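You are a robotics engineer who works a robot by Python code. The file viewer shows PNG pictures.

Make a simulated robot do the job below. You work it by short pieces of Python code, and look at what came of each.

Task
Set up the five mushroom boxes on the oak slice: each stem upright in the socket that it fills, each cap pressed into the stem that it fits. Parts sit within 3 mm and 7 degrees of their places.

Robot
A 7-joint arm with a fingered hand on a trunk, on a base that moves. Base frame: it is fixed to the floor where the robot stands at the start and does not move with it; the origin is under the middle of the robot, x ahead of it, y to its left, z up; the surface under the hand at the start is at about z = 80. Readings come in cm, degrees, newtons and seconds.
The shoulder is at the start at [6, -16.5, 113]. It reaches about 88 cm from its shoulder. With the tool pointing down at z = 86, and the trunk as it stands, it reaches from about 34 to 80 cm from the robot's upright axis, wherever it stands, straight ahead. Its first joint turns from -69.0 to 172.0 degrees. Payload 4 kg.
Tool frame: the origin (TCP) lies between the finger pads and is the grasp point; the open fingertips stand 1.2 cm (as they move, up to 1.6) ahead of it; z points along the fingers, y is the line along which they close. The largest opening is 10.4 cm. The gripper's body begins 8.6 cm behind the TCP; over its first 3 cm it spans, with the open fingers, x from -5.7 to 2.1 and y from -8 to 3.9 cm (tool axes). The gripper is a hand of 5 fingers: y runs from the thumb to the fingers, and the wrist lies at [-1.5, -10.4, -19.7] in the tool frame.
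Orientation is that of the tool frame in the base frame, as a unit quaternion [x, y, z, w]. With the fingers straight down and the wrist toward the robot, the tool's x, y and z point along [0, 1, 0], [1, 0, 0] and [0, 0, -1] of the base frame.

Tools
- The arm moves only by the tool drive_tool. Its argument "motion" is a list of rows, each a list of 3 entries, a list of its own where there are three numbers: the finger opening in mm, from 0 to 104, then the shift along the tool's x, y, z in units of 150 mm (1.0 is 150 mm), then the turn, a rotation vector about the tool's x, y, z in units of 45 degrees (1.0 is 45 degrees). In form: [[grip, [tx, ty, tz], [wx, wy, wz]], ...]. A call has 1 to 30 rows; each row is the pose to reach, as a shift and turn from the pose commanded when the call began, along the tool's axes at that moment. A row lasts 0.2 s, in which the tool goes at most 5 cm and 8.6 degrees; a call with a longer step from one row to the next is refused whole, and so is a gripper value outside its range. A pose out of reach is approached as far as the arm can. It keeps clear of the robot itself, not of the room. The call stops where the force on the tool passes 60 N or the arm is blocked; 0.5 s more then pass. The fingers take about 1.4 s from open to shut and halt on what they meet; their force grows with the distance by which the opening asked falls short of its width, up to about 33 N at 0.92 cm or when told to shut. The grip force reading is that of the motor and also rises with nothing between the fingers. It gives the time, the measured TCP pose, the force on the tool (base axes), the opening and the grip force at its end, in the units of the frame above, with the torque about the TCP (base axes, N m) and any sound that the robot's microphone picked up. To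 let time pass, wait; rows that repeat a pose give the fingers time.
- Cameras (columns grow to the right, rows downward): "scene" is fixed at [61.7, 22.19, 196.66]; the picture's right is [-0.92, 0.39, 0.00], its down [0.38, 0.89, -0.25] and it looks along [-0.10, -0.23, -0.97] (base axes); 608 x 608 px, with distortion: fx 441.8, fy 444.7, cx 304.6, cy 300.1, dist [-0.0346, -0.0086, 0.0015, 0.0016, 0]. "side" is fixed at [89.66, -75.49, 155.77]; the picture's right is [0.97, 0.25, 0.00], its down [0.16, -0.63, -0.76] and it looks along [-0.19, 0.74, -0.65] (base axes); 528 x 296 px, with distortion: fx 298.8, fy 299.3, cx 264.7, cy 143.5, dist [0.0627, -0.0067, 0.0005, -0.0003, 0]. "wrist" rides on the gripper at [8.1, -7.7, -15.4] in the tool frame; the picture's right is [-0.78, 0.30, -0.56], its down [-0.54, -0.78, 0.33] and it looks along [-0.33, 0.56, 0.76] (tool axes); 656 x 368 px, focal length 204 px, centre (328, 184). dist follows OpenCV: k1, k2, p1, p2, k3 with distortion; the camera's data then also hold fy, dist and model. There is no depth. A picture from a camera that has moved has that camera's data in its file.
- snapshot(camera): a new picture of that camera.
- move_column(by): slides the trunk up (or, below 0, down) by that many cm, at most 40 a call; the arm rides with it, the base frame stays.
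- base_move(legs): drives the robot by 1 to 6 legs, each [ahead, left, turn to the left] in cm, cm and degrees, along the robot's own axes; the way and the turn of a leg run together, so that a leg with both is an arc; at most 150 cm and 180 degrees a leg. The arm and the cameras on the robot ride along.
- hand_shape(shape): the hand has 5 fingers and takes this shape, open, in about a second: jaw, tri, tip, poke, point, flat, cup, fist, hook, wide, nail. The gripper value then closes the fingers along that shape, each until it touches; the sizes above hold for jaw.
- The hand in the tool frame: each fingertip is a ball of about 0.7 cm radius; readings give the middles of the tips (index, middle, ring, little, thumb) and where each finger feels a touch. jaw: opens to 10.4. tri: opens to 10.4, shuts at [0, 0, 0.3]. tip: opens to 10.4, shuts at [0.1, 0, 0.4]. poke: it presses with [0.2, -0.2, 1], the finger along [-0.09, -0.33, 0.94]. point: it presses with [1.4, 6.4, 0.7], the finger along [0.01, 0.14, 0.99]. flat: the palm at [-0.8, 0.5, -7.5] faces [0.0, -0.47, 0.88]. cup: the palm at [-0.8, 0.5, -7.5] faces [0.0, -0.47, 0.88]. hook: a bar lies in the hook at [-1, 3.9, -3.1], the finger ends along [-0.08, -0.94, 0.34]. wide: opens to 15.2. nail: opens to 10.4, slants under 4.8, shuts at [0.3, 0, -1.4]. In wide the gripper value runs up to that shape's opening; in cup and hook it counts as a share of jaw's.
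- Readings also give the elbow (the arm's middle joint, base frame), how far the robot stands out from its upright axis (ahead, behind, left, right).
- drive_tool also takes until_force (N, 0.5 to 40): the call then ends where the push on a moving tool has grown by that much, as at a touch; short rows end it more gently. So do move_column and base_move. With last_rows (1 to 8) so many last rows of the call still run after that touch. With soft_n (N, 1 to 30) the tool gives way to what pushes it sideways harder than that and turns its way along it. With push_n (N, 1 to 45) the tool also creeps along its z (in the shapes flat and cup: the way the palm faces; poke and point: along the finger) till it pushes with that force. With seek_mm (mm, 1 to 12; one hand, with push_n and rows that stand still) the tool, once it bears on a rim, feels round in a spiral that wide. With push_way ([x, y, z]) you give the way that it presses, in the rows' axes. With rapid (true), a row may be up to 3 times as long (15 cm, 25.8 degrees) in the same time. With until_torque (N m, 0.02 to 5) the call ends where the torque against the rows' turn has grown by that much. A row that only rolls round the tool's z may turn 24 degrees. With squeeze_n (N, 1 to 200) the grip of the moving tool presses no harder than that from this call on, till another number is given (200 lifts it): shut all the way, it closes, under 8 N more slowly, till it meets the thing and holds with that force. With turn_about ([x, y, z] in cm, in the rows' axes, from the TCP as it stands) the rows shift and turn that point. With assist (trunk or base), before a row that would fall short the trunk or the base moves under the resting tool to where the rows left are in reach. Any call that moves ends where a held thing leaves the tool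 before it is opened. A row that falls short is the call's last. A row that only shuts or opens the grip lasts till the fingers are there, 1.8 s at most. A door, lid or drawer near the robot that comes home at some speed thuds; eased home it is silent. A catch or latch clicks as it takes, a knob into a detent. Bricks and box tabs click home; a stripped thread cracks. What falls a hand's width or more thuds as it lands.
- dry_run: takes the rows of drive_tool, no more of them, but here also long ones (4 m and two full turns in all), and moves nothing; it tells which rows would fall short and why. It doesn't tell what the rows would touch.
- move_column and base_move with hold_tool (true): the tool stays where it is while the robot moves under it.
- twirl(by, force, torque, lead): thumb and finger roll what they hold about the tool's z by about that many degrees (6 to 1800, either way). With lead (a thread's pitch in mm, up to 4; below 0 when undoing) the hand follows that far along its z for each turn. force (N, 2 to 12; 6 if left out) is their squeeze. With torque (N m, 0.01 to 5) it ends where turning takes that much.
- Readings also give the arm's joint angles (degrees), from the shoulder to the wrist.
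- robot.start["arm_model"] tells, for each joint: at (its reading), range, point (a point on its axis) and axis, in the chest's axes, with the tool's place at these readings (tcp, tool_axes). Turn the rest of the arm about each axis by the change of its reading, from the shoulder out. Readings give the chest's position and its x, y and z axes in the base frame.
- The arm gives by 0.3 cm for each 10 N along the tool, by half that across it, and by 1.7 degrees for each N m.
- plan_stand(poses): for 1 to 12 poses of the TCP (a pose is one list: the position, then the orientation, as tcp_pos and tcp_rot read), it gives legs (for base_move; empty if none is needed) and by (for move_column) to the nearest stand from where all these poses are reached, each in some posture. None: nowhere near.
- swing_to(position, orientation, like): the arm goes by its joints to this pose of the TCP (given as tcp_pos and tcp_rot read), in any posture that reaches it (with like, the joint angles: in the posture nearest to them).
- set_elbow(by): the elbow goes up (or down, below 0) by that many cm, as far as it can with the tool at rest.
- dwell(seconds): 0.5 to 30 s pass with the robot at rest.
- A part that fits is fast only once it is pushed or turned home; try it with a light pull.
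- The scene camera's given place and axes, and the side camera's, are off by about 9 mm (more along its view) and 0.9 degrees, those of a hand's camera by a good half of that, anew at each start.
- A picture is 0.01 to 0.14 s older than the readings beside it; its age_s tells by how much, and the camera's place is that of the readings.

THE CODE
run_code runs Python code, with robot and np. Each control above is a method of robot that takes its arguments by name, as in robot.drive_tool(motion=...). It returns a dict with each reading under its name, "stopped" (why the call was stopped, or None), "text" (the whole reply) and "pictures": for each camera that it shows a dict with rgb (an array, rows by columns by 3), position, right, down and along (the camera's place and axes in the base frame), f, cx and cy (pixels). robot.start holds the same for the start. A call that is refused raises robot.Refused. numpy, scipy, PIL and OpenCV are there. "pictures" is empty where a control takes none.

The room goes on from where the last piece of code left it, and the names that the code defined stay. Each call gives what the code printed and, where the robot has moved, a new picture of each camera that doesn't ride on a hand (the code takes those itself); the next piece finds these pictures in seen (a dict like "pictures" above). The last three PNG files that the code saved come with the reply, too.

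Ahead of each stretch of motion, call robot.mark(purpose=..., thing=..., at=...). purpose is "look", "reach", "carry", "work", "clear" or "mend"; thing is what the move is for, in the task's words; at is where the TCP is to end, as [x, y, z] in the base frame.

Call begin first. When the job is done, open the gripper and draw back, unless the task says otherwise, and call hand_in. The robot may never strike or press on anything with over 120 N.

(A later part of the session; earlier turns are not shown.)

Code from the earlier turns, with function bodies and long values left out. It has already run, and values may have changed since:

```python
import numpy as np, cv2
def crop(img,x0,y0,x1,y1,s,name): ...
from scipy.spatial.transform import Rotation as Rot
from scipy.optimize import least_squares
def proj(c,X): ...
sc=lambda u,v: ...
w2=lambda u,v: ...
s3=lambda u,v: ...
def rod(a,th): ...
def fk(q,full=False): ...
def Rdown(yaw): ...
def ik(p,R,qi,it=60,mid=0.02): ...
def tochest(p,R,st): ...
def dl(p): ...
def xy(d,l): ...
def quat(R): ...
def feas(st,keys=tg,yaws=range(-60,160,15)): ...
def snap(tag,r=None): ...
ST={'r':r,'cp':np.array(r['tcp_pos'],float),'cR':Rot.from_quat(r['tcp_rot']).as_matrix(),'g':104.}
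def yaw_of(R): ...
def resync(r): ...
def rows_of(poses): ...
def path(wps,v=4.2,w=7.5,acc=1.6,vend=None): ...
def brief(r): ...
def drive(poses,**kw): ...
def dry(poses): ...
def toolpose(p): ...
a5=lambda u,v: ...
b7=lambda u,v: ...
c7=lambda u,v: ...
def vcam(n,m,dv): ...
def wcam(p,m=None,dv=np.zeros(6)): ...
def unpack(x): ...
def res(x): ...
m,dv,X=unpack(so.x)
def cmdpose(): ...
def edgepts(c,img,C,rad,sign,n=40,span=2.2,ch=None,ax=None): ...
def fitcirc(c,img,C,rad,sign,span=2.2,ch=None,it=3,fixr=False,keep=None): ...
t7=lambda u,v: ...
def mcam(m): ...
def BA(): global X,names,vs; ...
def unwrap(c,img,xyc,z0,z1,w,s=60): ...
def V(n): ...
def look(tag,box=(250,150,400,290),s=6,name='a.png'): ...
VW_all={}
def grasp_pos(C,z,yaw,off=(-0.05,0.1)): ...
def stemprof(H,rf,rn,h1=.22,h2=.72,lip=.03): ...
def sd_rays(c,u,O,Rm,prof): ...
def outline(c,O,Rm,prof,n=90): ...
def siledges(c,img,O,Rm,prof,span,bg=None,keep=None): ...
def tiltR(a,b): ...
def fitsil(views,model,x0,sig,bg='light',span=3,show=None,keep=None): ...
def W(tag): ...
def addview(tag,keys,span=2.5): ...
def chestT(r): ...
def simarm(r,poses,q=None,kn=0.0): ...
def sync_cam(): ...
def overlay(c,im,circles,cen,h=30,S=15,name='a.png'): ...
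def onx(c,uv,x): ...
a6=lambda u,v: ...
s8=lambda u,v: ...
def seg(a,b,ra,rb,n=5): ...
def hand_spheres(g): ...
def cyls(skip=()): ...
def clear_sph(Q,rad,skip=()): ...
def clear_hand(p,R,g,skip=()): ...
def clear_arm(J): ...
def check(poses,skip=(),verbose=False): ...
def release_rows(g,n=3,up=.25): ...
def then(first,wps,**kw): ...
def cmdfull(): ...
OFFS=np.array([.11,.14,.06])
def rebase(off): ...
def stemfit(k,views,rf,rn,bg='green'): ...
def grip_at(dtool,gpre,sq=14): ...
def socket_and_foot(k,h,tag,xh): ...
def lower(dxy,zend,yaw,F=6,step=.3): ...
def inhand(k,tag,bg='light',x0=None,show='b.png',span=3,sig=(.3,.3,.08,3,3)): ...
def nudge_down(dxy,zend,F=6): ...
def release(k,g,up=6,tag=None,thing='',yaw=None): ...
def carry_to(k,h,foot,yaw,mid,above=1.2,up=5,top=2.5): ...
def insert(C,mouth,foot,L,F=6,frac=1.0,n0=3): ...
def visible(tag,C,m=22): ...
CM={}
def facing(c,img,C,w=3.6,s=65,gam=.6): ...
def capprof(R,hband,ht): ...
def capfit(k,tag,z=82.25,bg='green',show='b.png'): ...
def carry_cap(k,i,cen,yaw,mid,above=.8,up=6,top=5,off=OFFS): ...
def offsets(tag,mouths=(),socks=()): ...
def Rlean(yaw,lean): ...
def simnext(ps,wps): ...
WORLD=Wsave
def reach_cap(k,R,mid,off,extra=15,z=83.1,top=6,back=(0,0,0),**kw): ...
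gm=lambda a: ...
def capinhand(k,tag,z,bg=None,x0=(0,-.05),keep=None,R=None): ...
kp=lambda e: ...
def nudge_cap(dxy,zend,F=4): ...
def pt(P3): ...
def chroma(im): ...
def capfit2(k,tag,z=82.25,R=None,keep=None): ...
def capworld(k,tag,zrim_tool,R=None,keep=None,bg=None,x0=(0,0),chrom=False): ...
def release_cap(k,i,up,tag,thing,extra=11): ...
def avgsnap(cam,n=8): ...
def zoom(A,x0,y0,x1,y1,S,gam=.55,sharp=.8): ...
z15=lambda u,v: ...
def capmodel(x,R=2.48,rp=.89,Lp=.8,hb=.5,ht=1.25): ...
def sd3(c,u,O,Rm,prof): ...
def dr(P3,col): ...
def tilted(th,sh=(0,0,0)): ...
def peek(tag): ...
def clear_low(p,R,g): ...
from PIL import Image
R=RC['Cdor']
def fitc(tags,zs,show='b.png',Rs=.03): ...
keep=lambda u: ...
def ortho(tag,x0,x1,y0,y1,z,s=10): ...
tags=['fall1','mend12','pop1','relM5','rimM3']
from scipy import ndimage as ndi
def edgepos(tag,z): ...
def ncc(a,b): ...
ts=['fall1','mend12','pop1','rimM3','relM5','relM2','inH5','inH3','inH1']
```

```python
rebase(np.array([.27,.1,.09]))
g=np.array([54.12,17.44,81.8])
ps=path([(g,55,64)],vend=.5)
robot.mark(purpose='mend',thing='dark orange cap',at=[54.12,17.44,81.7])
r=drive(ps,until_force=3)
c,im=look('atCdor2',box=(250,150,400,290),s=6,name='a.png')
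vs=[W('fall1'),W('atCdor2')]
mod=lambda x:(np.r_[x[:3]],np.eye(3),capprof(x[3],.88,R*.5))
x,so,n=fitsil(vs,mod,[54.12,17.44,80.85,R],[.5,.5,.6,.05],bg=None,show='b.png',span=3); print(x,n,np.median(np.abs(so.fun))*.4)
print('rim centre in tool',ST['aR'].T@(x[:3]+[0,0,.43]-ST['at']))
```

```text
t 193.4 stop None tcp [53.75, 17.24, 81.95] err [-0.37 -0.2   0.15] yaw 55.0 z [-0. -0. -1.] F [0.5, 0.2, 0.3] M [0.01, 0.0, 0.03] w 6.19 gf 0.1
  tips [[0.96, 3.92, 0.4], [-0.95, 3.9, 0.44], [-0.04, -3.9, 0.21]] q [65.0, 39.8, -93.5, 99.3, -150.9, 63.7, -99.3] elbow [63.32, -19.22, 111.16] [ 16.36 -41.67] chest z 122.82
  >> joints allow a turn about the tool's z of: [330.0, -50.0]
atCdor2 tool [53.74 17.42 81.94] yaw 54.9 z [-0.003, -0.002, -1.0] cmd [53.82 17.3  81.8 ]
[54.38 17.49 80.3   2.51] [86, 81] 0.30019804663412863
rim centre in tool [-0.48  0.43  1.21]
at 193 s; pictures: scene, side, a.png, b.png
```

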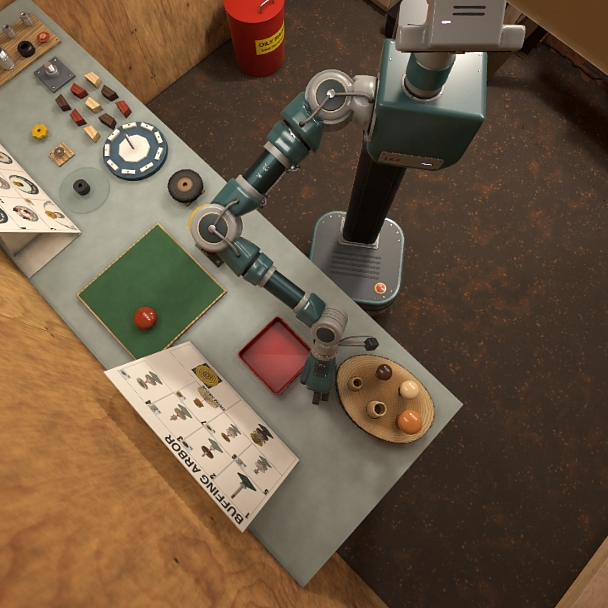

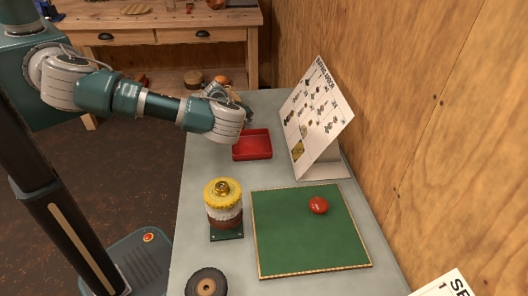

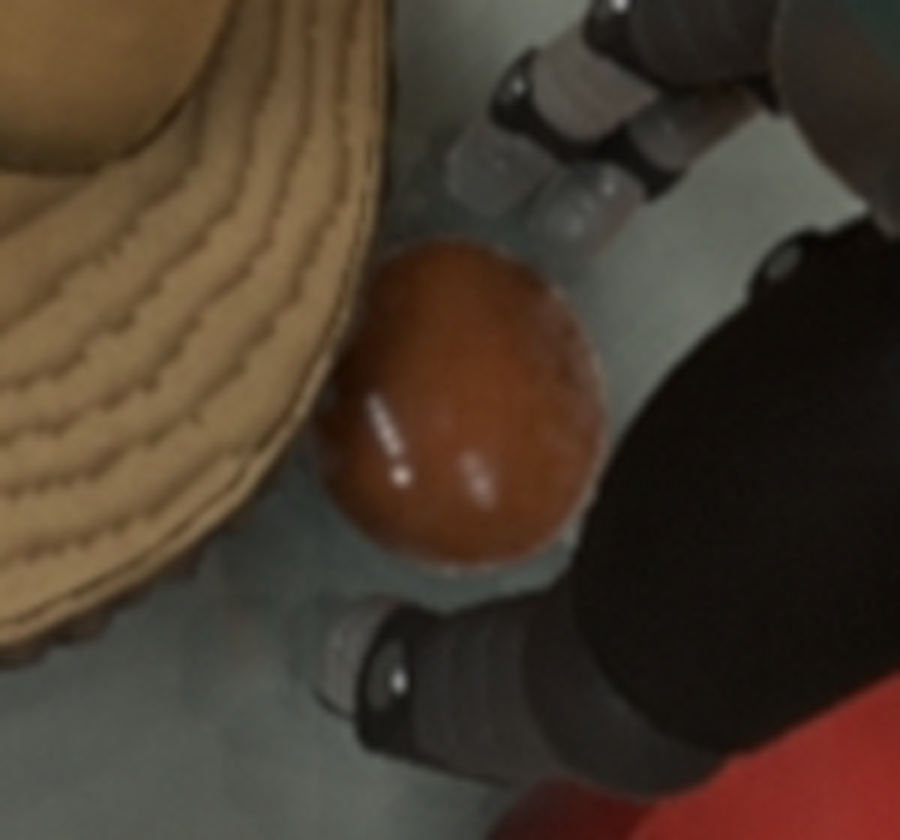

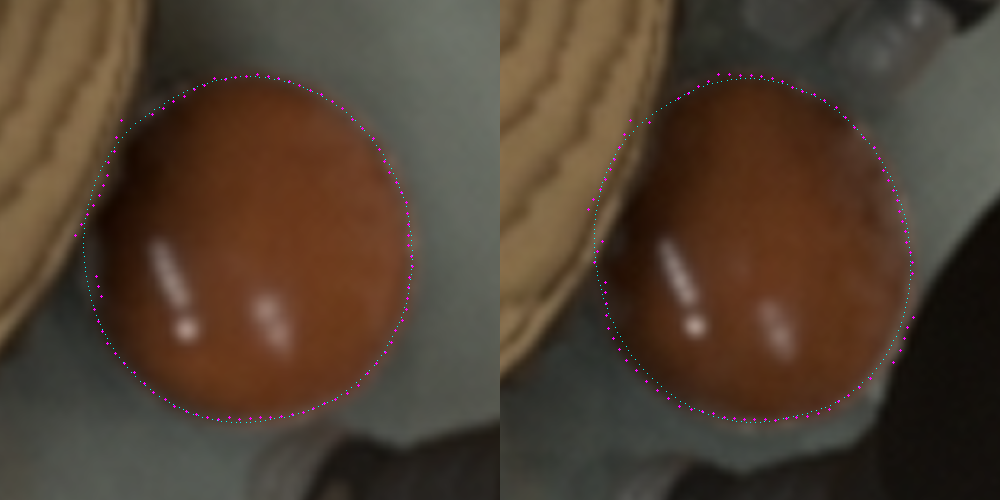

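```python
def keepf(u): return np.ones(len(u),bool)
def fit_t(vs,x0,sig,show,keeps):
    def mod(x):
        Rm=Rot.from_rotvec(np.radians([x[4],x[5],0])).as_matrix(); return (np.r_[x[:3]],Rm,capprof(x[3],x[6],R*.5))
    x=np.array(x0,float); x0=x.copy(); sig=np.array(sig,float)
    for it in range(4):
        E=[siledges(c,im,*mod(x),3 if it==0 else 1.8,None,k) for (c,im),k in zip(vs,keeps)]
        def f(x):
            O,Rm,pf=mod(x); return np.r_[np.concatenate([sd_rays(c,e,O,Rm,pf)/(np.linalg.norm(O-c['t'])/c['fx'])/.4 for (c,_),e in zip(vs,E)]),(x-x0)/sig]
        so=least_squares(f,x,loss='cauchy',x_scale=sig); x=so.x
    ims=[]
    for (c,im),e in zip(vs,E):
        u,_=outline(c,*mod(x),n=200); m=np.round(u.mean(0)).astype(int); h=int(np.abs(u-m).max()*1.35)+3; S=500/(2*h)
        Mx=np.array([[S,0,-(m[0]-h)*S],[0,S,-(m[1]-h)*S]]); a=cv2.warpAffine(np.ascontiguousarray(im),Mx,(500,500),flags=cv2.INTER_CUBIC)
        a=(255*(a/255.)**.6).astype(np.uint8)
        for q in u: cv2.circle(a,tuple(((q-m+h)*S).astype(int).tolist()),0,(0,255,255),1)
        for q in e: cv2.circle(a,tuple(((q-m+h)*S).astype(int).tolist()),1,(255,0,255),-1)
        ims.append(a)
    if show: Image.fromarray(np.hstack(ims)).save(show)
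    print(x,'cost %.1f'%so.cost,[len(e) for e in E]); return x
k1=lambda u:~((u[...,0]<293)&(u[...,1]<224))
k2=lambda u:~((u[...,0]<313)&(u[...,1]<222))&~((u[...,0]>344)&(u[...,1]>225))
for tx,ty in ((0,0),(20,0),(-20,0),(0,20),(0,-20)):
    x=fit_t(vs,[54.2,17.45,80.6,R,tx,ty,.88],[.5,.5,.6,.03,30,30,.05],None,[k1,k2])
x=fit_t(vs,[54.2,17.45,80.6,R,0,0,.88],[.5,.5,.6,.03,.1,.1,.05],'a.png',[k1,k2])
x=fit_t(vs,[54.2,17.45,80.6,R,0,0,.88],[.5,.5,.6,.03,30,30,.05],'b.png',[k1,k2])
c2,im2=W('atCdor'); crop(im2,250,150,400,290,6,'c.png')
```

```text
[54.39 17.51 80.21  2.52  1.48  1.77  0.93] cost 34.9 [73, 62]
[54.38 17.51 80.2   2.52  1.32  2.56  0.97] cost 35.5 [73, 62]
[54.37 17.51 80.19  2.51  1.22  2.75  1.  ] cost 35.2 [73, 62]
[54.39 17.51 80.2   2.52  1.35  2.13  0.93] cost 37.3 [73, 63]
[54.39 17.51 80.22  2.52  1.25  1.64  0.91] cost 39.5 [74, 63]
[54.4  17.5  80.24  2.52  0.01  0.01  0.89] cost 40.1 [74, 62]
[54.39 17.51 80.21  2.52  1.48  1.77  0.93] cost 34.9 [73, 62]
at 193 s; pictures: a.png, b.png, c.png
```

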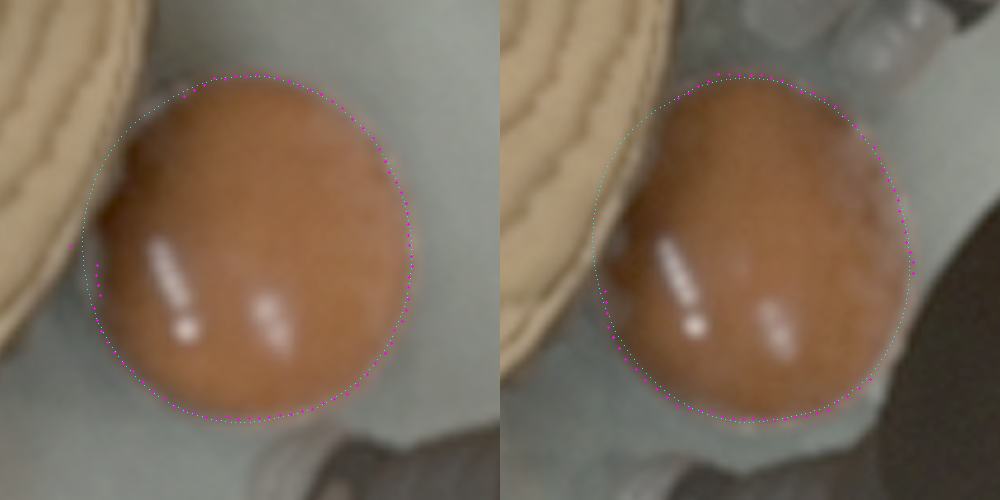

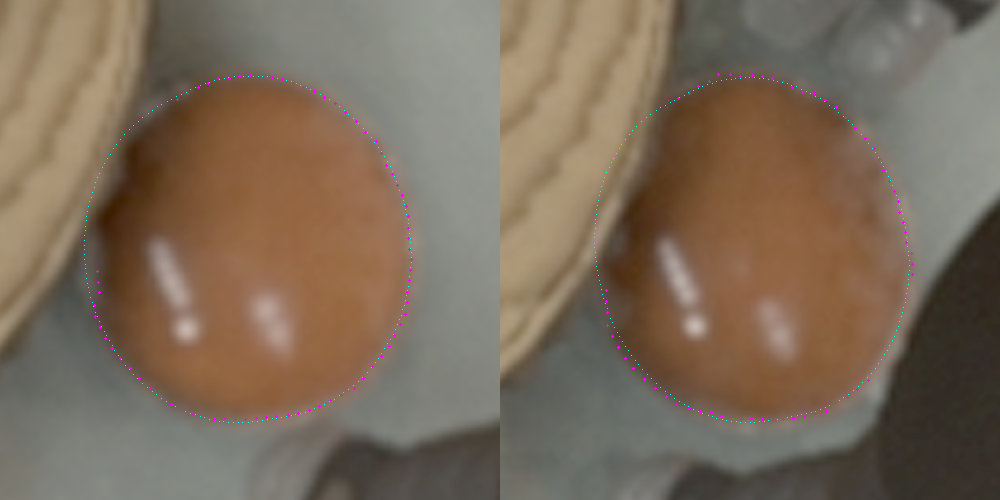

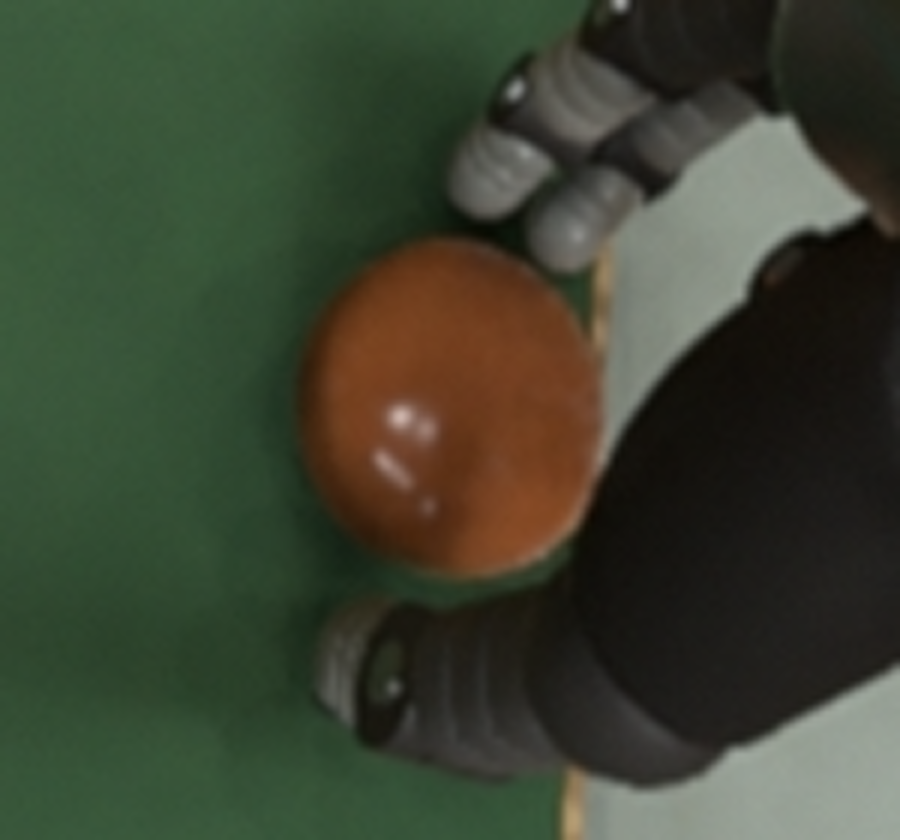

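```python
ST['cp']=ST['at'].copy()
b=np.array([54.06,17.44])
rows=[(np.r_[b,81.65],ST['cR'],64)]+[(np.r_[b,z],ST['cR'],64) for z in np.arange(81.5,80.5,-.12)]
r=drive(rows,until_force=1.5); print(r['text'][:900])
c,im=look('touchB',box=(250,150,400,290),s=6,name='a.png')
```

```text
t 195.2 stop stopped in row 6: the force on the tool changed by as much as was asked; the commanded pose now lies on the row's line, as far along as the tool got tcp [54.17, 17.28, 81.2] err [ 0.11 -0.16  0.66] yaw 55.0 z [-0. -0. -1.] F [-0.3, 1.1, 0.4] M [-0.02, 0.03, -0.02] w 6.19 gf 0.0
  tips [[0.96, 3.92, 0.4], [-0.95, 3.9, 0.44], [-0.04, -3.9, 0.21]] q [64.5, 39.8, -93.6, 98.2, -151.3, 62.5, -99.4] elbow [63.01, -19.39, 110.76] [ 16.01 -41.71] chest z 122.8
  >> joints allow a turn about the tool's z of: [330.0, -50.0]
  >> stopped in row 6: the force on the tool changed by as much as was asked; the commanded pose now lies on the row's line, as far along as the tool got
time_s: 195.2
tcp_pos: [54.17, 17.28, 81.2]
tcp_rot: [0.301, 0.954, -0.001, -0.002]
ft_force: [-0.3, 1.1, 0.4]
moment: [-0.02, 0.03, -0.02]
gripper_width: 6.19
grasp_force: 0.0
shape: tri
fingertips: [[0.96, 3.92, 0.4], [-0.95, 3.9, 0.44], [-2.45, -0.71, -5.58], [-3.62, -0.75, -6.17], [-0.04, -3.9, 0.21]]
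joint angles: [64.5, 39.8, -93.6, 98.2, -151.3, 62.5, -99.4]
elbow: [63.01, -19.39, 110.76]
joints allow a turn about the tool's z of: [330.0, -50.0]
trunk travel left (down, up): [-72.3, 18.7]
robot x, y, heading: [15.7, -26.1, 58.5]
stands out: [64.1, 24.0, 24.0, 43.8]
chest position: [16.06, -26.05, 122.8]
chest axes: [[0.5261, 0.8504, -0.0026], [-0.8504, 0.5261, 0.0024], [0.0034, 0.001, 1.0]]
stopped in row 6: the force on the tool changed by as much as was asked; the commanded pose now lies on the row's line, as far along as the tool got
touchB tool [54.19 17.5  81.28] yaw 54.9 z [-0.001, -0.002, -1.0] cmd [54.15 17.34 81.11]
at 195 s; pictures: scene, side, a.png
```

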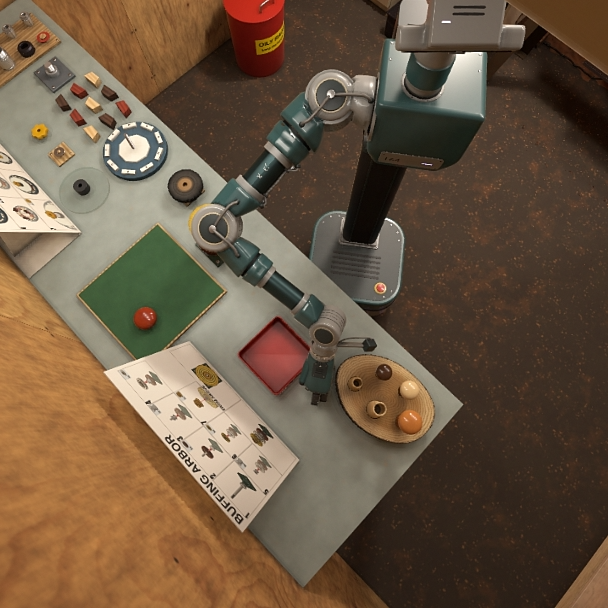

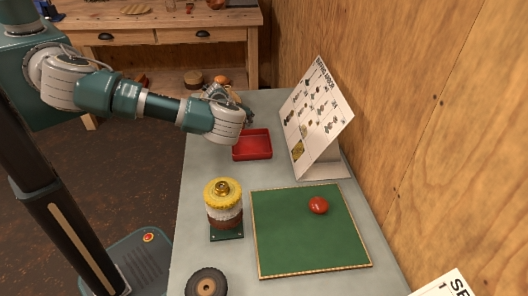

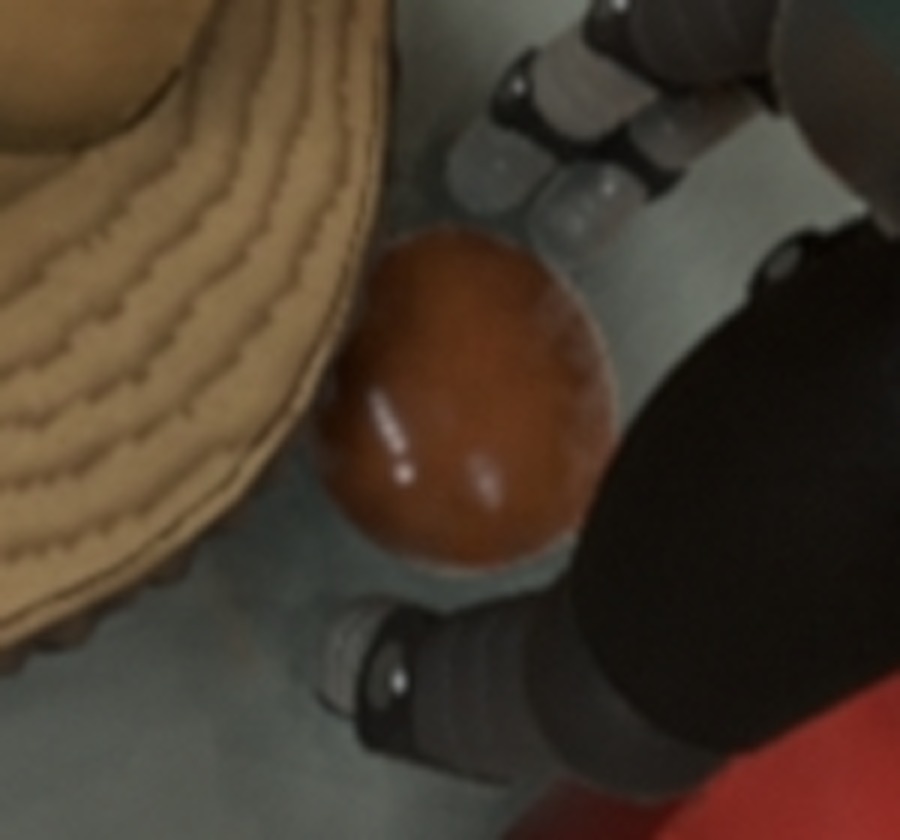

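```python
k3=lambda u:~((u[...,0]<314)&(u[...,1]<224))&~((u[...,0]>346)&(u[...,1]>222))
for z in (80.5,80.7,80.85):
    x=fit_t([W('touchB')],[54.2,17.45,z,R,0,0,.88],[.5,.5,.005,.1,.1,.1,.005],'b.png',[k3])
    print('  rim centre in tool',ST['aR'].T@(x[:3]+[0,0,.43]-ST['at']))
x=fit_t([W('atCdor')],[*(toolpose(VW_all['atCdor'])[0][:2]),82.25,R,0,0,.88],[.5,.5,.005,.1,.1,.1,.005],'a.png',[k3]); t,Rt=toolpose(VW_all['atCdor']); print(t,Rt.T@(x[:3]+[0,0,.43]-t))
```

```text
[54.22 17.56 80.5   2.51  0.01  0.01  0.88] cost 16.8 [57]
  rim centre in tool [0.   0.06 0.35]
[54.08 17.53 80.7   2.47  0.    0.01  0.88] cost 18.9 [58]
  rim centre in tool [ 0.11 -0.05  0.15]
[53.97 17.5  80.85  2.45  0.    0.01  0.88] cost 17.5 [57]
  rim centre in tool [ 0.18 -0.13  0.  ]
[ 92.99 -31.93  82.25   2.51   0.    -0.     0.88] cost 21.6 [58]
[ 93.07 -31.87  83.07] [-0.05 -0.08  0.39]
at 195 s; pictures: b.png, a.png
```

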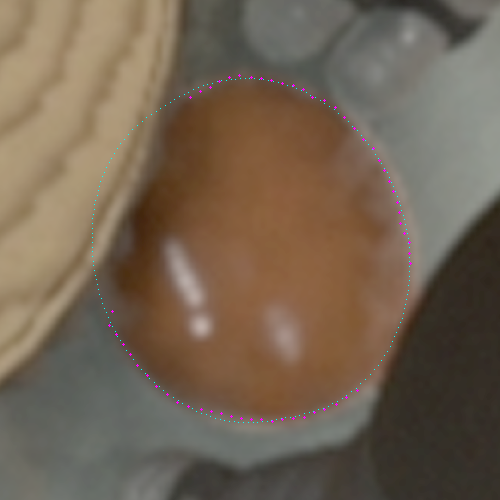

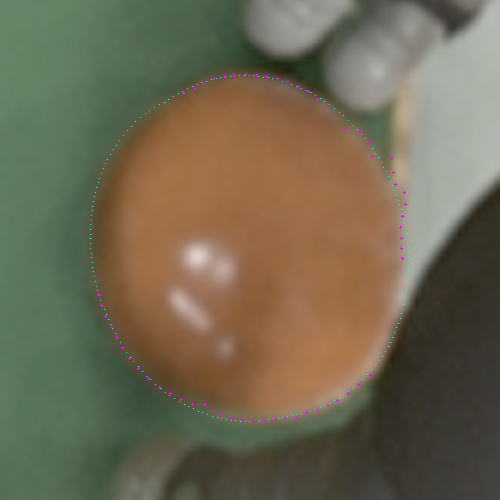

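```python
robot.mark(purpose='mend',thing='dark orange cap',at=[54.17,17.5,81.4])
r=grip_at([.03,0,-.13],62,sq=15); print([l for l in r['text'].split('\n') if 'touch' in l or 'fingertips' in l])
c,im=look('gripCdor2',box=(250,150,400,290),s=6,name='a.png')
for t in ['gripCdor','gripCcr','gripCor2','gripCbr']:
    print(t,toolpose(VW_all[t])[0],{k:v for k,v in VW_all[t].items() if k not in ('rgb',)}.keys())
```

```text
t 197.1 stop None tcp [54.01, 17.37, 81.3] err [-0.16 -0.15 -0.11] yaw 55.0 z [-0. -0. -1.] F [0.3, 0.7, 0.5] M [-0.01, -0.01, 0.04] w 4.1 gf 14.4
  tips [[0.95, 2.85, 0.34], [-0.86, 2.69, 0.39], [-0.07, -2.97, 0.26]] q [64.6, 39.7, -93.6, 98.3, -151.2, 62.7, -99.4] elbow [62.77, -19.21, 110.99] [ 15.86 -41.46] chest z 122.8
  >> touch: [[0.88, 2.37, 0.37], [-0.65, 2.36, 0.43], -, -, [0.11, -2.53, 0.29]]
  >> joints allow a turn about the tool's z of: [330.0, -50.0]
['fingertips: [[0.95, 2.85, 0.34], [-0.86, 2.69, 0.39], [-2.49, -0.64, -6.22], [-3.58, -0.69, -6.68], [-0.07, -2.97, 0.26]]', 'touch: [[0.88, 2.37, 0.37], [-0.65, 2.36, 0.43], -, -, [0.11, -2.53, 0.29]]']
gripCdor2 tool [54.25 17.43 81.34] yaw 54.9 z [-0.001, -0.002, -1.0] cmd [54.12 17.35 81.18]
gripCdor [ 93.02 -31.84  82.92] dict_keys(['position', 'right', 'down', 'along', 'f', 'cx', 'cy', 'age_s'])
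gripCcr [ 78.12 -15.5   83.1 ] dict_keys(['position', 'right', 'down', 'along', 'f', 'cx', 'cy', 'age_s'])
gripCor2 [ 81.45 -29.22  83.  ] dict_keys(['position', 'right', 'down', 'along', 'f', 'cx', 'cy', 'age_s'])
gripCbr [ 75.73 -24.33  83.08] dict_keys(['position', 'right', 'down', 'along', 'f', 'cx', 'cy', 'age_s'])
at 197 s; pictures: scene, side, a.png
```

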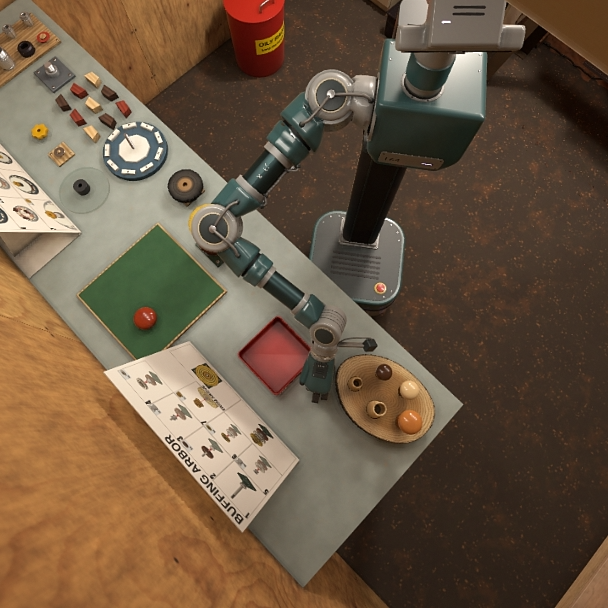

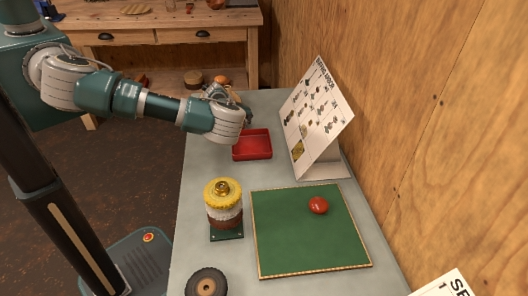

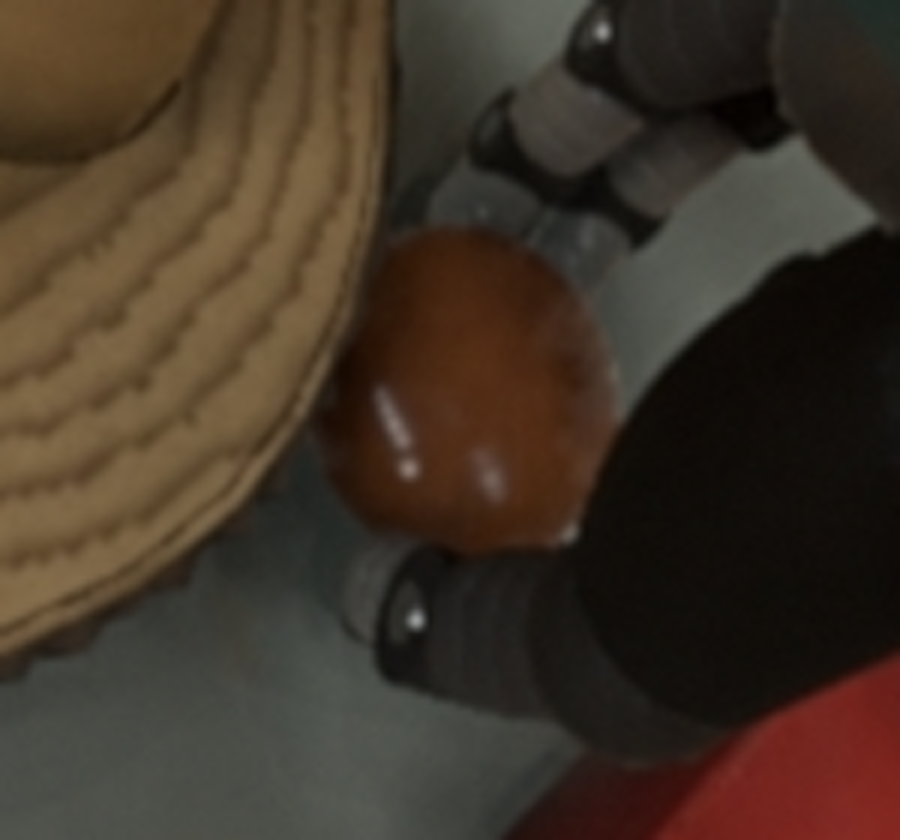

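```python
rebase(OFFS)
cen=np.array([.1,-.03]); zr=.45
g=X['M3']+[0.03,0,1.04+zr+.8]-Rdown(50)@np.r_[cen,0]
p0=ST['cp'].copy()
ps=path([(p0+[0,0,4],55,0),(np.array([53.3,17.9,91.5]),54,0),(np.array([49.6,20.1,95.0]),51,0),(g+[0,0,1.6],50,0),(g,50,0)],vend=.5)
check([(p,R_,50) for p,R_,_ in ps],('Cdor',))
for p,R_,_ in ps: print(p.round(2),clear_sph(np.array([p]),np.array([2.5]),('Cdor',)),clear_low(p,R_,50))
```

```text
10 rows; hand (2.0, 'S3') row 9 arm (6.9, 'nut') row 0 ik err 0.00 joint margins [93. 53. 54. 37. 14. 32. 69.] end q [  75.   30.  -89.  102. -141.   82.  -95.] elbow z 115
[54.24 17.49 82.24] (4.0, 'S3') [2.5, 2.3]
[54.24 17.49 84.82] (4.0, 'S3') [2.6, 3.3]
[53.96 17.61 88.56] (3.9, 'S3') [3.9, 6.1]
[53.16 17.97 91.85] (3.5, 'S3') [6.4, 9.3]
[51.52 18.93 94.04] (3.0, 'S3') [8.2, 12.0]
[49.65 20.07 95.  ] (2.7, 'S3') [9.2, 13.9]
[48.03 21.05 94.67] (2.0, 'S3') [8.9, 14.8]
[47.2  21.55 93.8 ] (1.2, 'S3') [8.2, 14.8]
[47.2  21.55 92.86] (0.2, 'S3') [7.3, 14.1]
[47.2  21.55 92.41] (-0.2, 'S3') [6.9, 13.8]
at 197 s; pictures: scene, side
```

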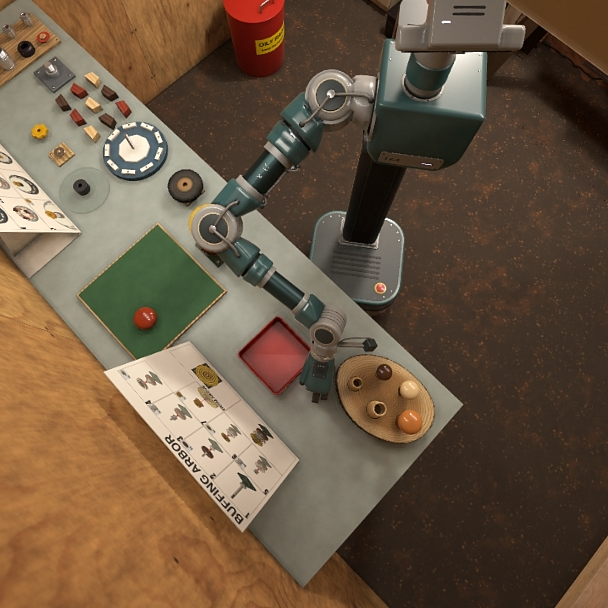

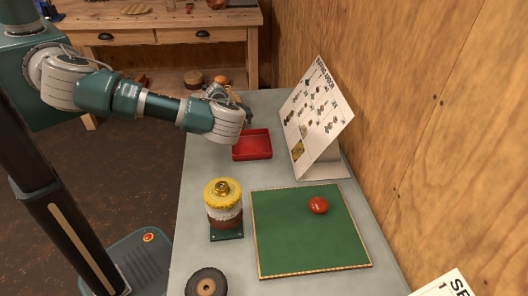

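```python
robot.mark(purpose='carry',thing='dark orange cap',at=[float(a) for a in g])
r=drive(ps)
c,im=look('rimM3b',box=(200,80,420,320),s=4,name='a.png')
for t in ['rimM3','inM3']:
    print(t,toolpose(VW_all[t])[0]); offsets(t,('M1',),('H3','H1')); capworld('Cdor',t,.24,keep=kp)
print('now'); offsets('rimM3b',('M1',),('H3','H1')); Cw=capworld('Cdor','rimM3b',.45,keep=kp,x0=(.1,-.03))
```

```text
t 199.5 stop None tcp [47.08, 21.42, 92.45] err [-0.12 -0.13  0.04] yaw 50.0 z [-0.   -0.01 -1.  ] F [0.0, 0.4, -0.4] M [0.02, 0.0, 0.03] w 4.06 gf 14.7
  tips [[0.95, 2.85, 0.34], [-0.86, 2.69, 0.39], [0.07, -2.83, 0.28]] q [74.8, 29.6, -89.2, 103.2, -141.4, 82.8, -94.3] elbow [61.24, -12.75, 114.57] [ 16.88 -34.9 ] chest z 122.8
  >> touch: [[0.77, 2.33, 0.38], [-0.73, 2.29, 0.41], -, -, [0.16, -2.4, 0.31]]
  >> joints allow a turn about the tool's z of: [290.0, -60.0]
rimM3b tool [47.24 21.54 92.61] yaw 50.0 z [0.002, -0.006, -1.0] cmd [47.11 21.41 92.39]
rimM3 [47.22 21.79 92.  ]
M1 d [-0.01  0.08  0.  ] r 1.24 e 0.011 n 40
H3 d [-0.14  0.09  0.  ] e 0.023 n 16
H1 d [-0.2  -0.05  0.  ] e 0.028 n 17
Cdor rim centre in tool [ 0.19 -0.27  2.4 ] n [58] res 0.19 world [46.9  21.7  91.77]
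inM3 [47.28 21.79 90.77]
M1 d [-0.02  0.05  0.  ] r 1.24 e 0.011 n 40
H3 d [-0.1   0.09  0.  ] e 0.023 n 18
H1 d [-0.17 -0.03  0.  ] e 0.023 n 17
Cdor rim centre in tool [ 0.16 -0.29  2.42] n [58] res 0.19 world [46.98 21.67 90.53]
now
M1 d [0.1  0.08 0.  ] r 1.24 e 0.011 n 40
H3 d [-0.02 -0.01  0.  ] e 0.030 n 20
H1 d [-0.08 -0.11  0.  ] e 0.039 n 18
Cdor rim centre in tool [-0.03  0.24  2.53] n [63] res 0.14 world [47.42 21.7  92.15]
at 200 s; pictures: scene, side, a.png, b.png
```

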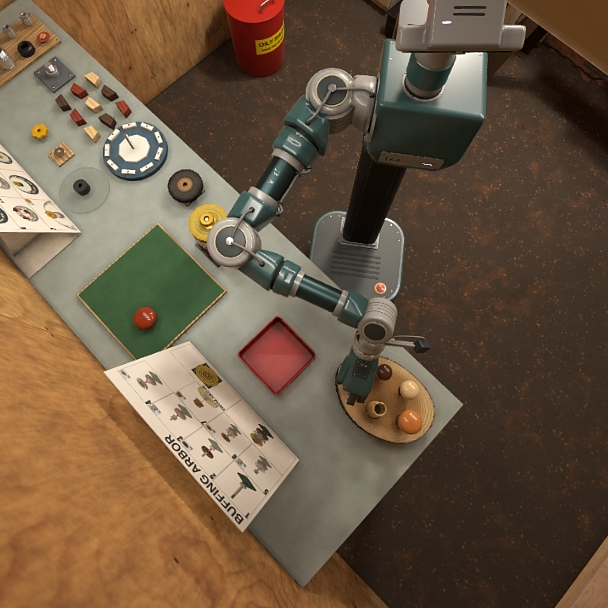

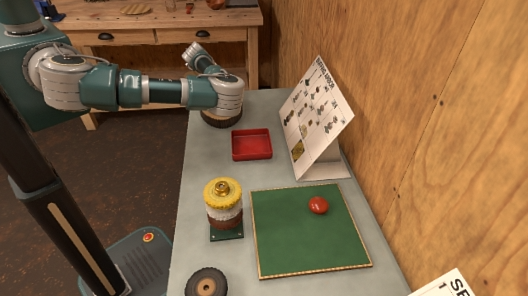

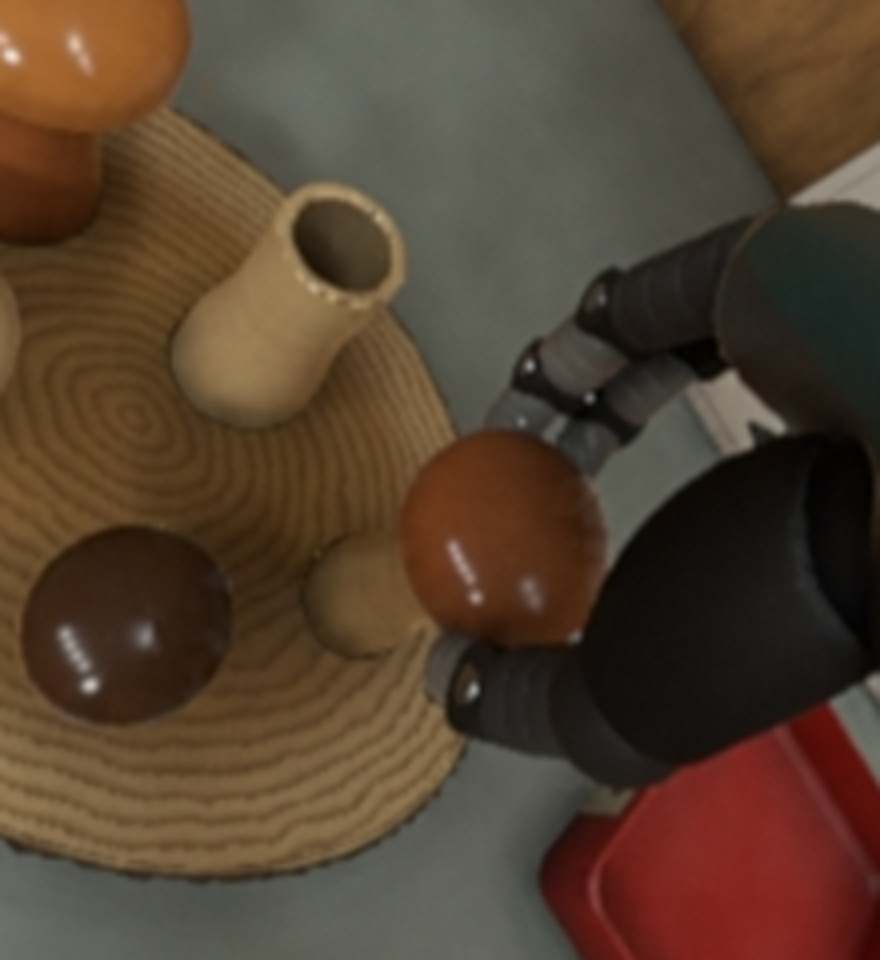

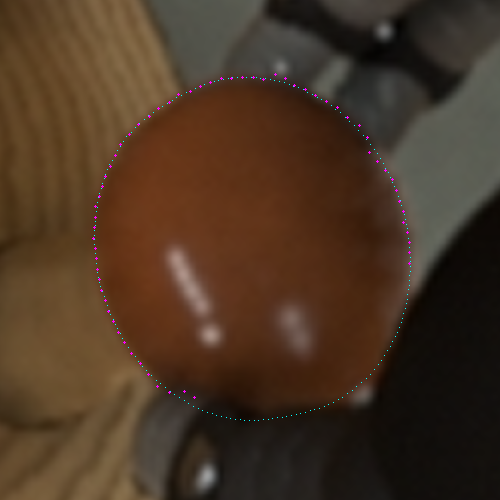

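```python
def cz(t,box=(290,175,365,255),S=7):
    im=W(t)[1]; a=cv2.resize(np.ascontiguousarray(im[box[1]:box[3],box[0]:box[2]]),None,fx=S,fy=S,interpolation=cv2.INTER_CUBIC); a=(255*(a/255.)**.65).astype(np.uint8)
    for x in range(0,a.shape[1],70): a[:,x]=(a[:,x]*.6+100).astype(np.uint8)
    for y in range(0,a.shape[0],70): a[y]=(a[y]*.6+100).astype(np.uint8)
    return a
Image.fromarray(np.vstack([np.hstack([cz('rimM3'),cz('rimM3b')]),np.hstack([cz('gripCdor'),cz('gripCdor2')])])).save('a.png')
for t in ['gripCdor','rimM3','inM3','gripCdor2','rimM3b']:
    for z in (.2,.45): capworld('Cdor',t,z,keep=kp)
```

```text
Cdor rim centre in tool [-0.2  -0.04  2.39] n [47] res 0.24 world [ 93.01 -32.04  82.73]
Cdor rim centre in tool [-0.06 -0.17  2.49] n [50] res 0.18 world [ 92.86 -31.92  82.48]
Cdor rim centre in tool [ 0.21 -0.29  2.39] n [58] res 0.18 world [46.87 21.7  91.81]
Cdor rim centre in tool [ 0.08 -0.17  2.44] n [58] res 0.18 world [47.06 21.71 91.55]
Cdor rim centre in tool [ 0.18 -0.31  2.41] n [58] res 0.19 world [46.95 21.67 90.57]
Cdor rim centre in tool [ 0.05 -0.18  2.46] n [58] res 0.17 world [47.13 21.69 90.32]
Cdor rim centre in tool [0.03 0.09 2.47] n [56] res 0.33 world [54.28 17.52 81.14]
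Cdor rim centre in tool [-0.1   0.23  2.52] n [56] res 0.30 world [54.47 17.55 80.89]
Cdor rim centre in tool [0.1  0.1  2.48] n [63] res 0.14 world [47.23 21.68 92.4 ]
Cdor rim centre in tool [-0.03  0.24  2.53] n [63] res 0.14 world [47.42 21.7  92.15]
at 200 s; pictures: a.png, b.png
```

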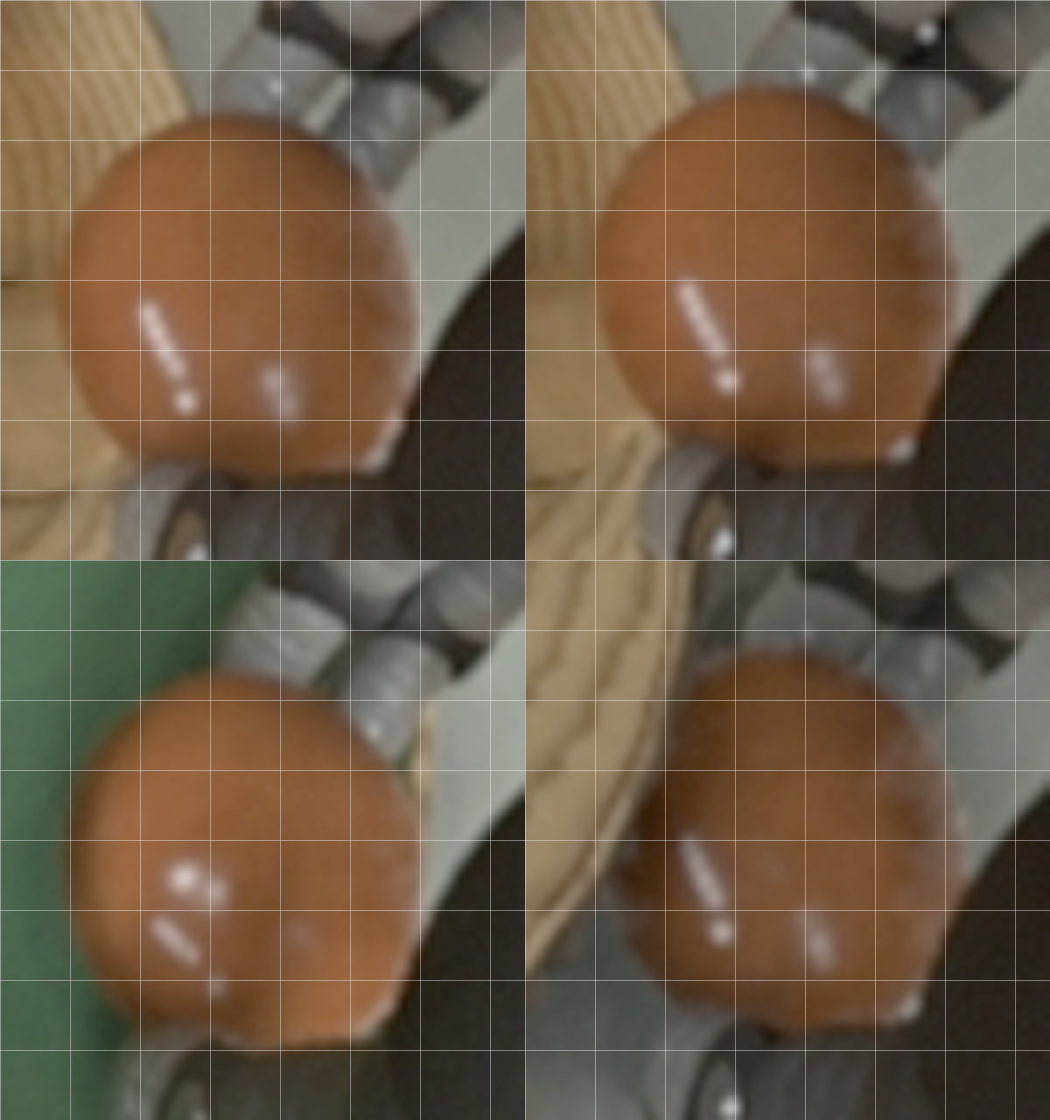

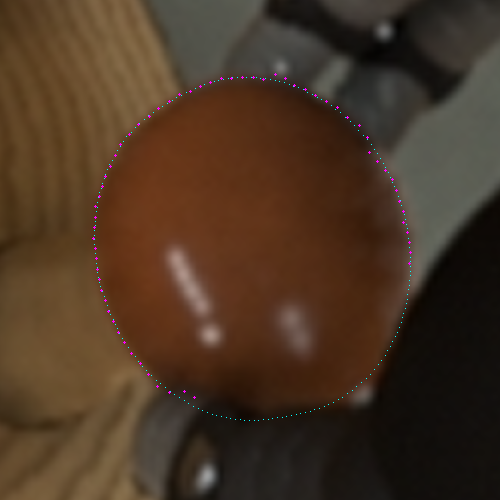

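```python
robot.mark(purpose='carry',thing='dark orange cap',at=[47.18,21.5,90.6])
ST['cp']=ST['at'].copy(); b=ST['cp'][:2]+np.array([-.07,-.04])
zs=[92.2,91.8,91.5]+list(np.arange(91.33,90.15,-.15))
r=drive([(np.r_[b,z],ST['cR'],0) for z in zs],until_force=2.5)
c,im=look('inM3b',box=(200,80,420,320),s=4,name='a.png')
offsets('inM3b',('M1',),('H3','H1')); Cw=capworld('Cdor','inM3b',.12,keep=kp,x0=(.1,.05)); print('plug depth',1.23-(Cw[2]-X['M3'][2]))
```

```text
t 201.5 stop stopped in row 8: the force on the tool changed by as much as was asked; the commanded pose now lies on the row's line, as far along as the tool got tcp [46.96, 21.45, 91.11] err [-0.21 -0.05  0.83] yaw 50.0 z [ 0.   -0.01 -1.  ] F [1.3, 0.2, 0.6] M [-0.02, 0.01, -0.02] w 4.06 gf 14.6
  tips [[0.95, 2.85, 0.34], [-0.86, 2.69, 0.39], [0.07, -2.83, 0.28]] q [73.7, 29.3, -90.1, 102.6, -142.8, 81.8, -93.5] elbow [61.11, -12.48, 114.41] [ 16.86 -34.6 ] chest z 122.79
  >> touch: [[0.75, 2.42, 0.49], [-0.68, 2.42, 0.4], -, -, [0.25, -2.34, 0.3]]
  >> joints allow a turn about the tool's z of: [290.0, -60.0]
  >> stopped in row 8: the force on the tool changed by as much as was asked; the commanded pose now lies on the row's line, as far along as the tool got
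inM3b tool [46.98 21.44 91.08] yaw 50.0 z [0.002, -0.005, -1.0] cmd [47.03 21.34 90.98]
M1 d [-0.12 -0.08  0.  ] r 1.23 e 0.010 n 40
H3 d [-0.19 -0.06  0.  ] e 0.023 n 20
H1 d [-0.27 -0.25  0.  ] e 0.029 n 17
Cdor rim centre in tool [0.15 0.07 2.47] n [63] res 0.14 world [46.92 21.59 90.96]
plug depth 0.3923078224147889
at 202 s; pictures: scene, side, a.png, b.png
```

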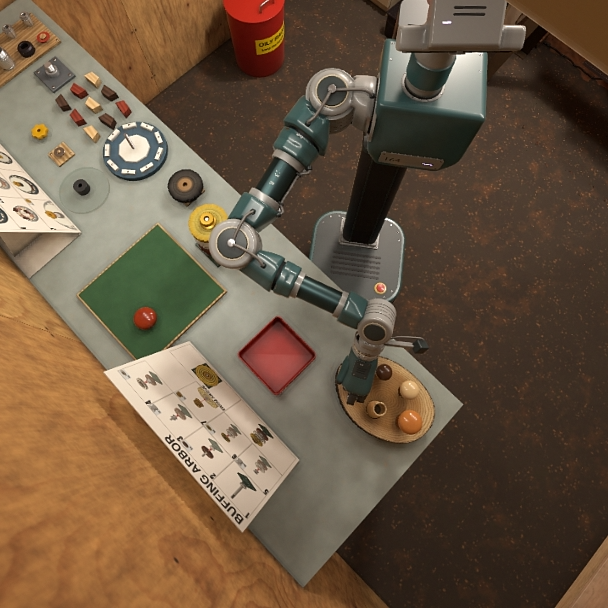

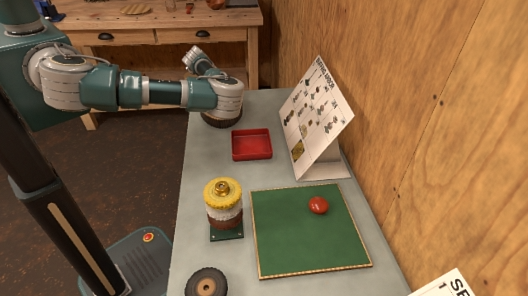

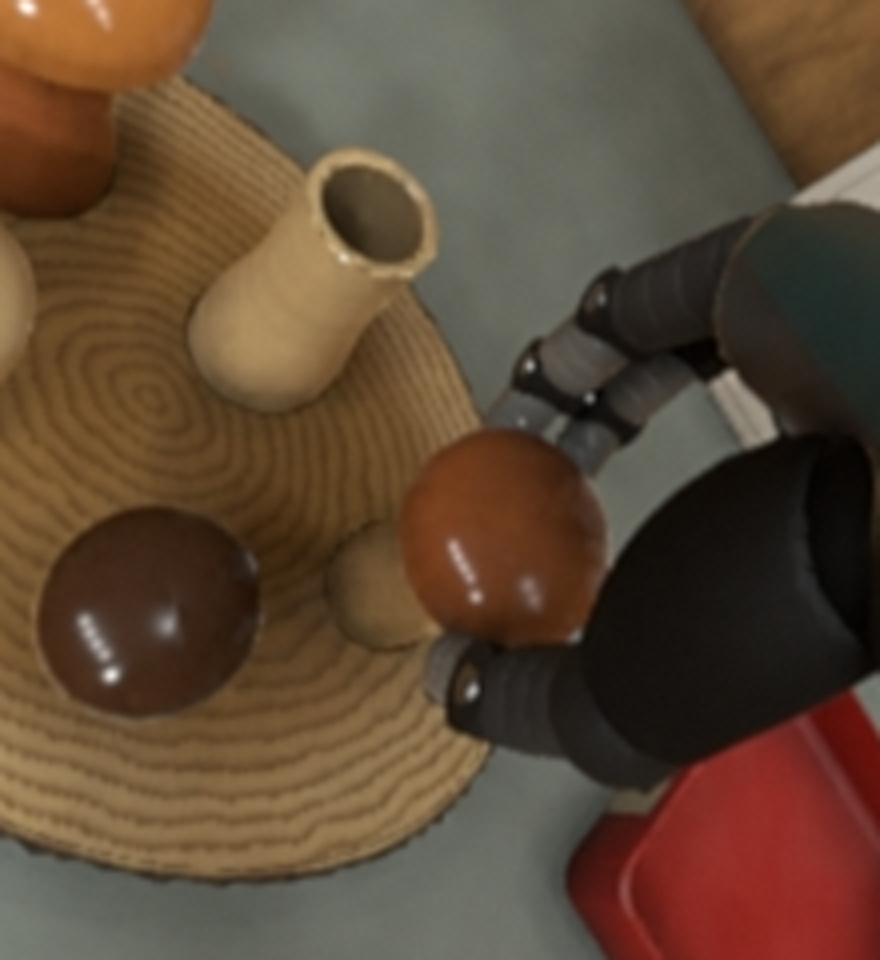

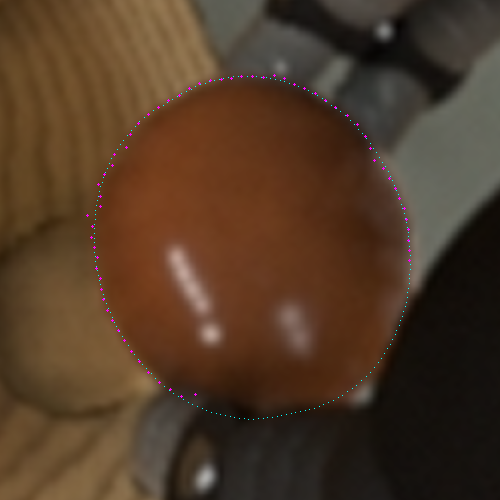

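```python
print({k:(np.round(v,3) if hasattr(v,'shape') else v) for k,v in W('inM3')[0].items()})
Image.fromarray(np.hstack([ortho(t,32,54,13,39,84.8,20) for t in ['inM3','inM3b']])).save('a.png')
```

```text
{'R': array([[ 0.78, -0.27,  0.56],
       [-0.09, -0.94, -0.33],
       [ 0.62,  0.21, -0.76]]), 't': array([ 36.23,  20.52, 105.73]), 'fx': 204.1, 'fy': 204.1, 'cx': 328.0, 'cy': 184.0, 'dist': array([0., 0., 0., 0., 0.])}
at 202 s; pictures: a.png
```

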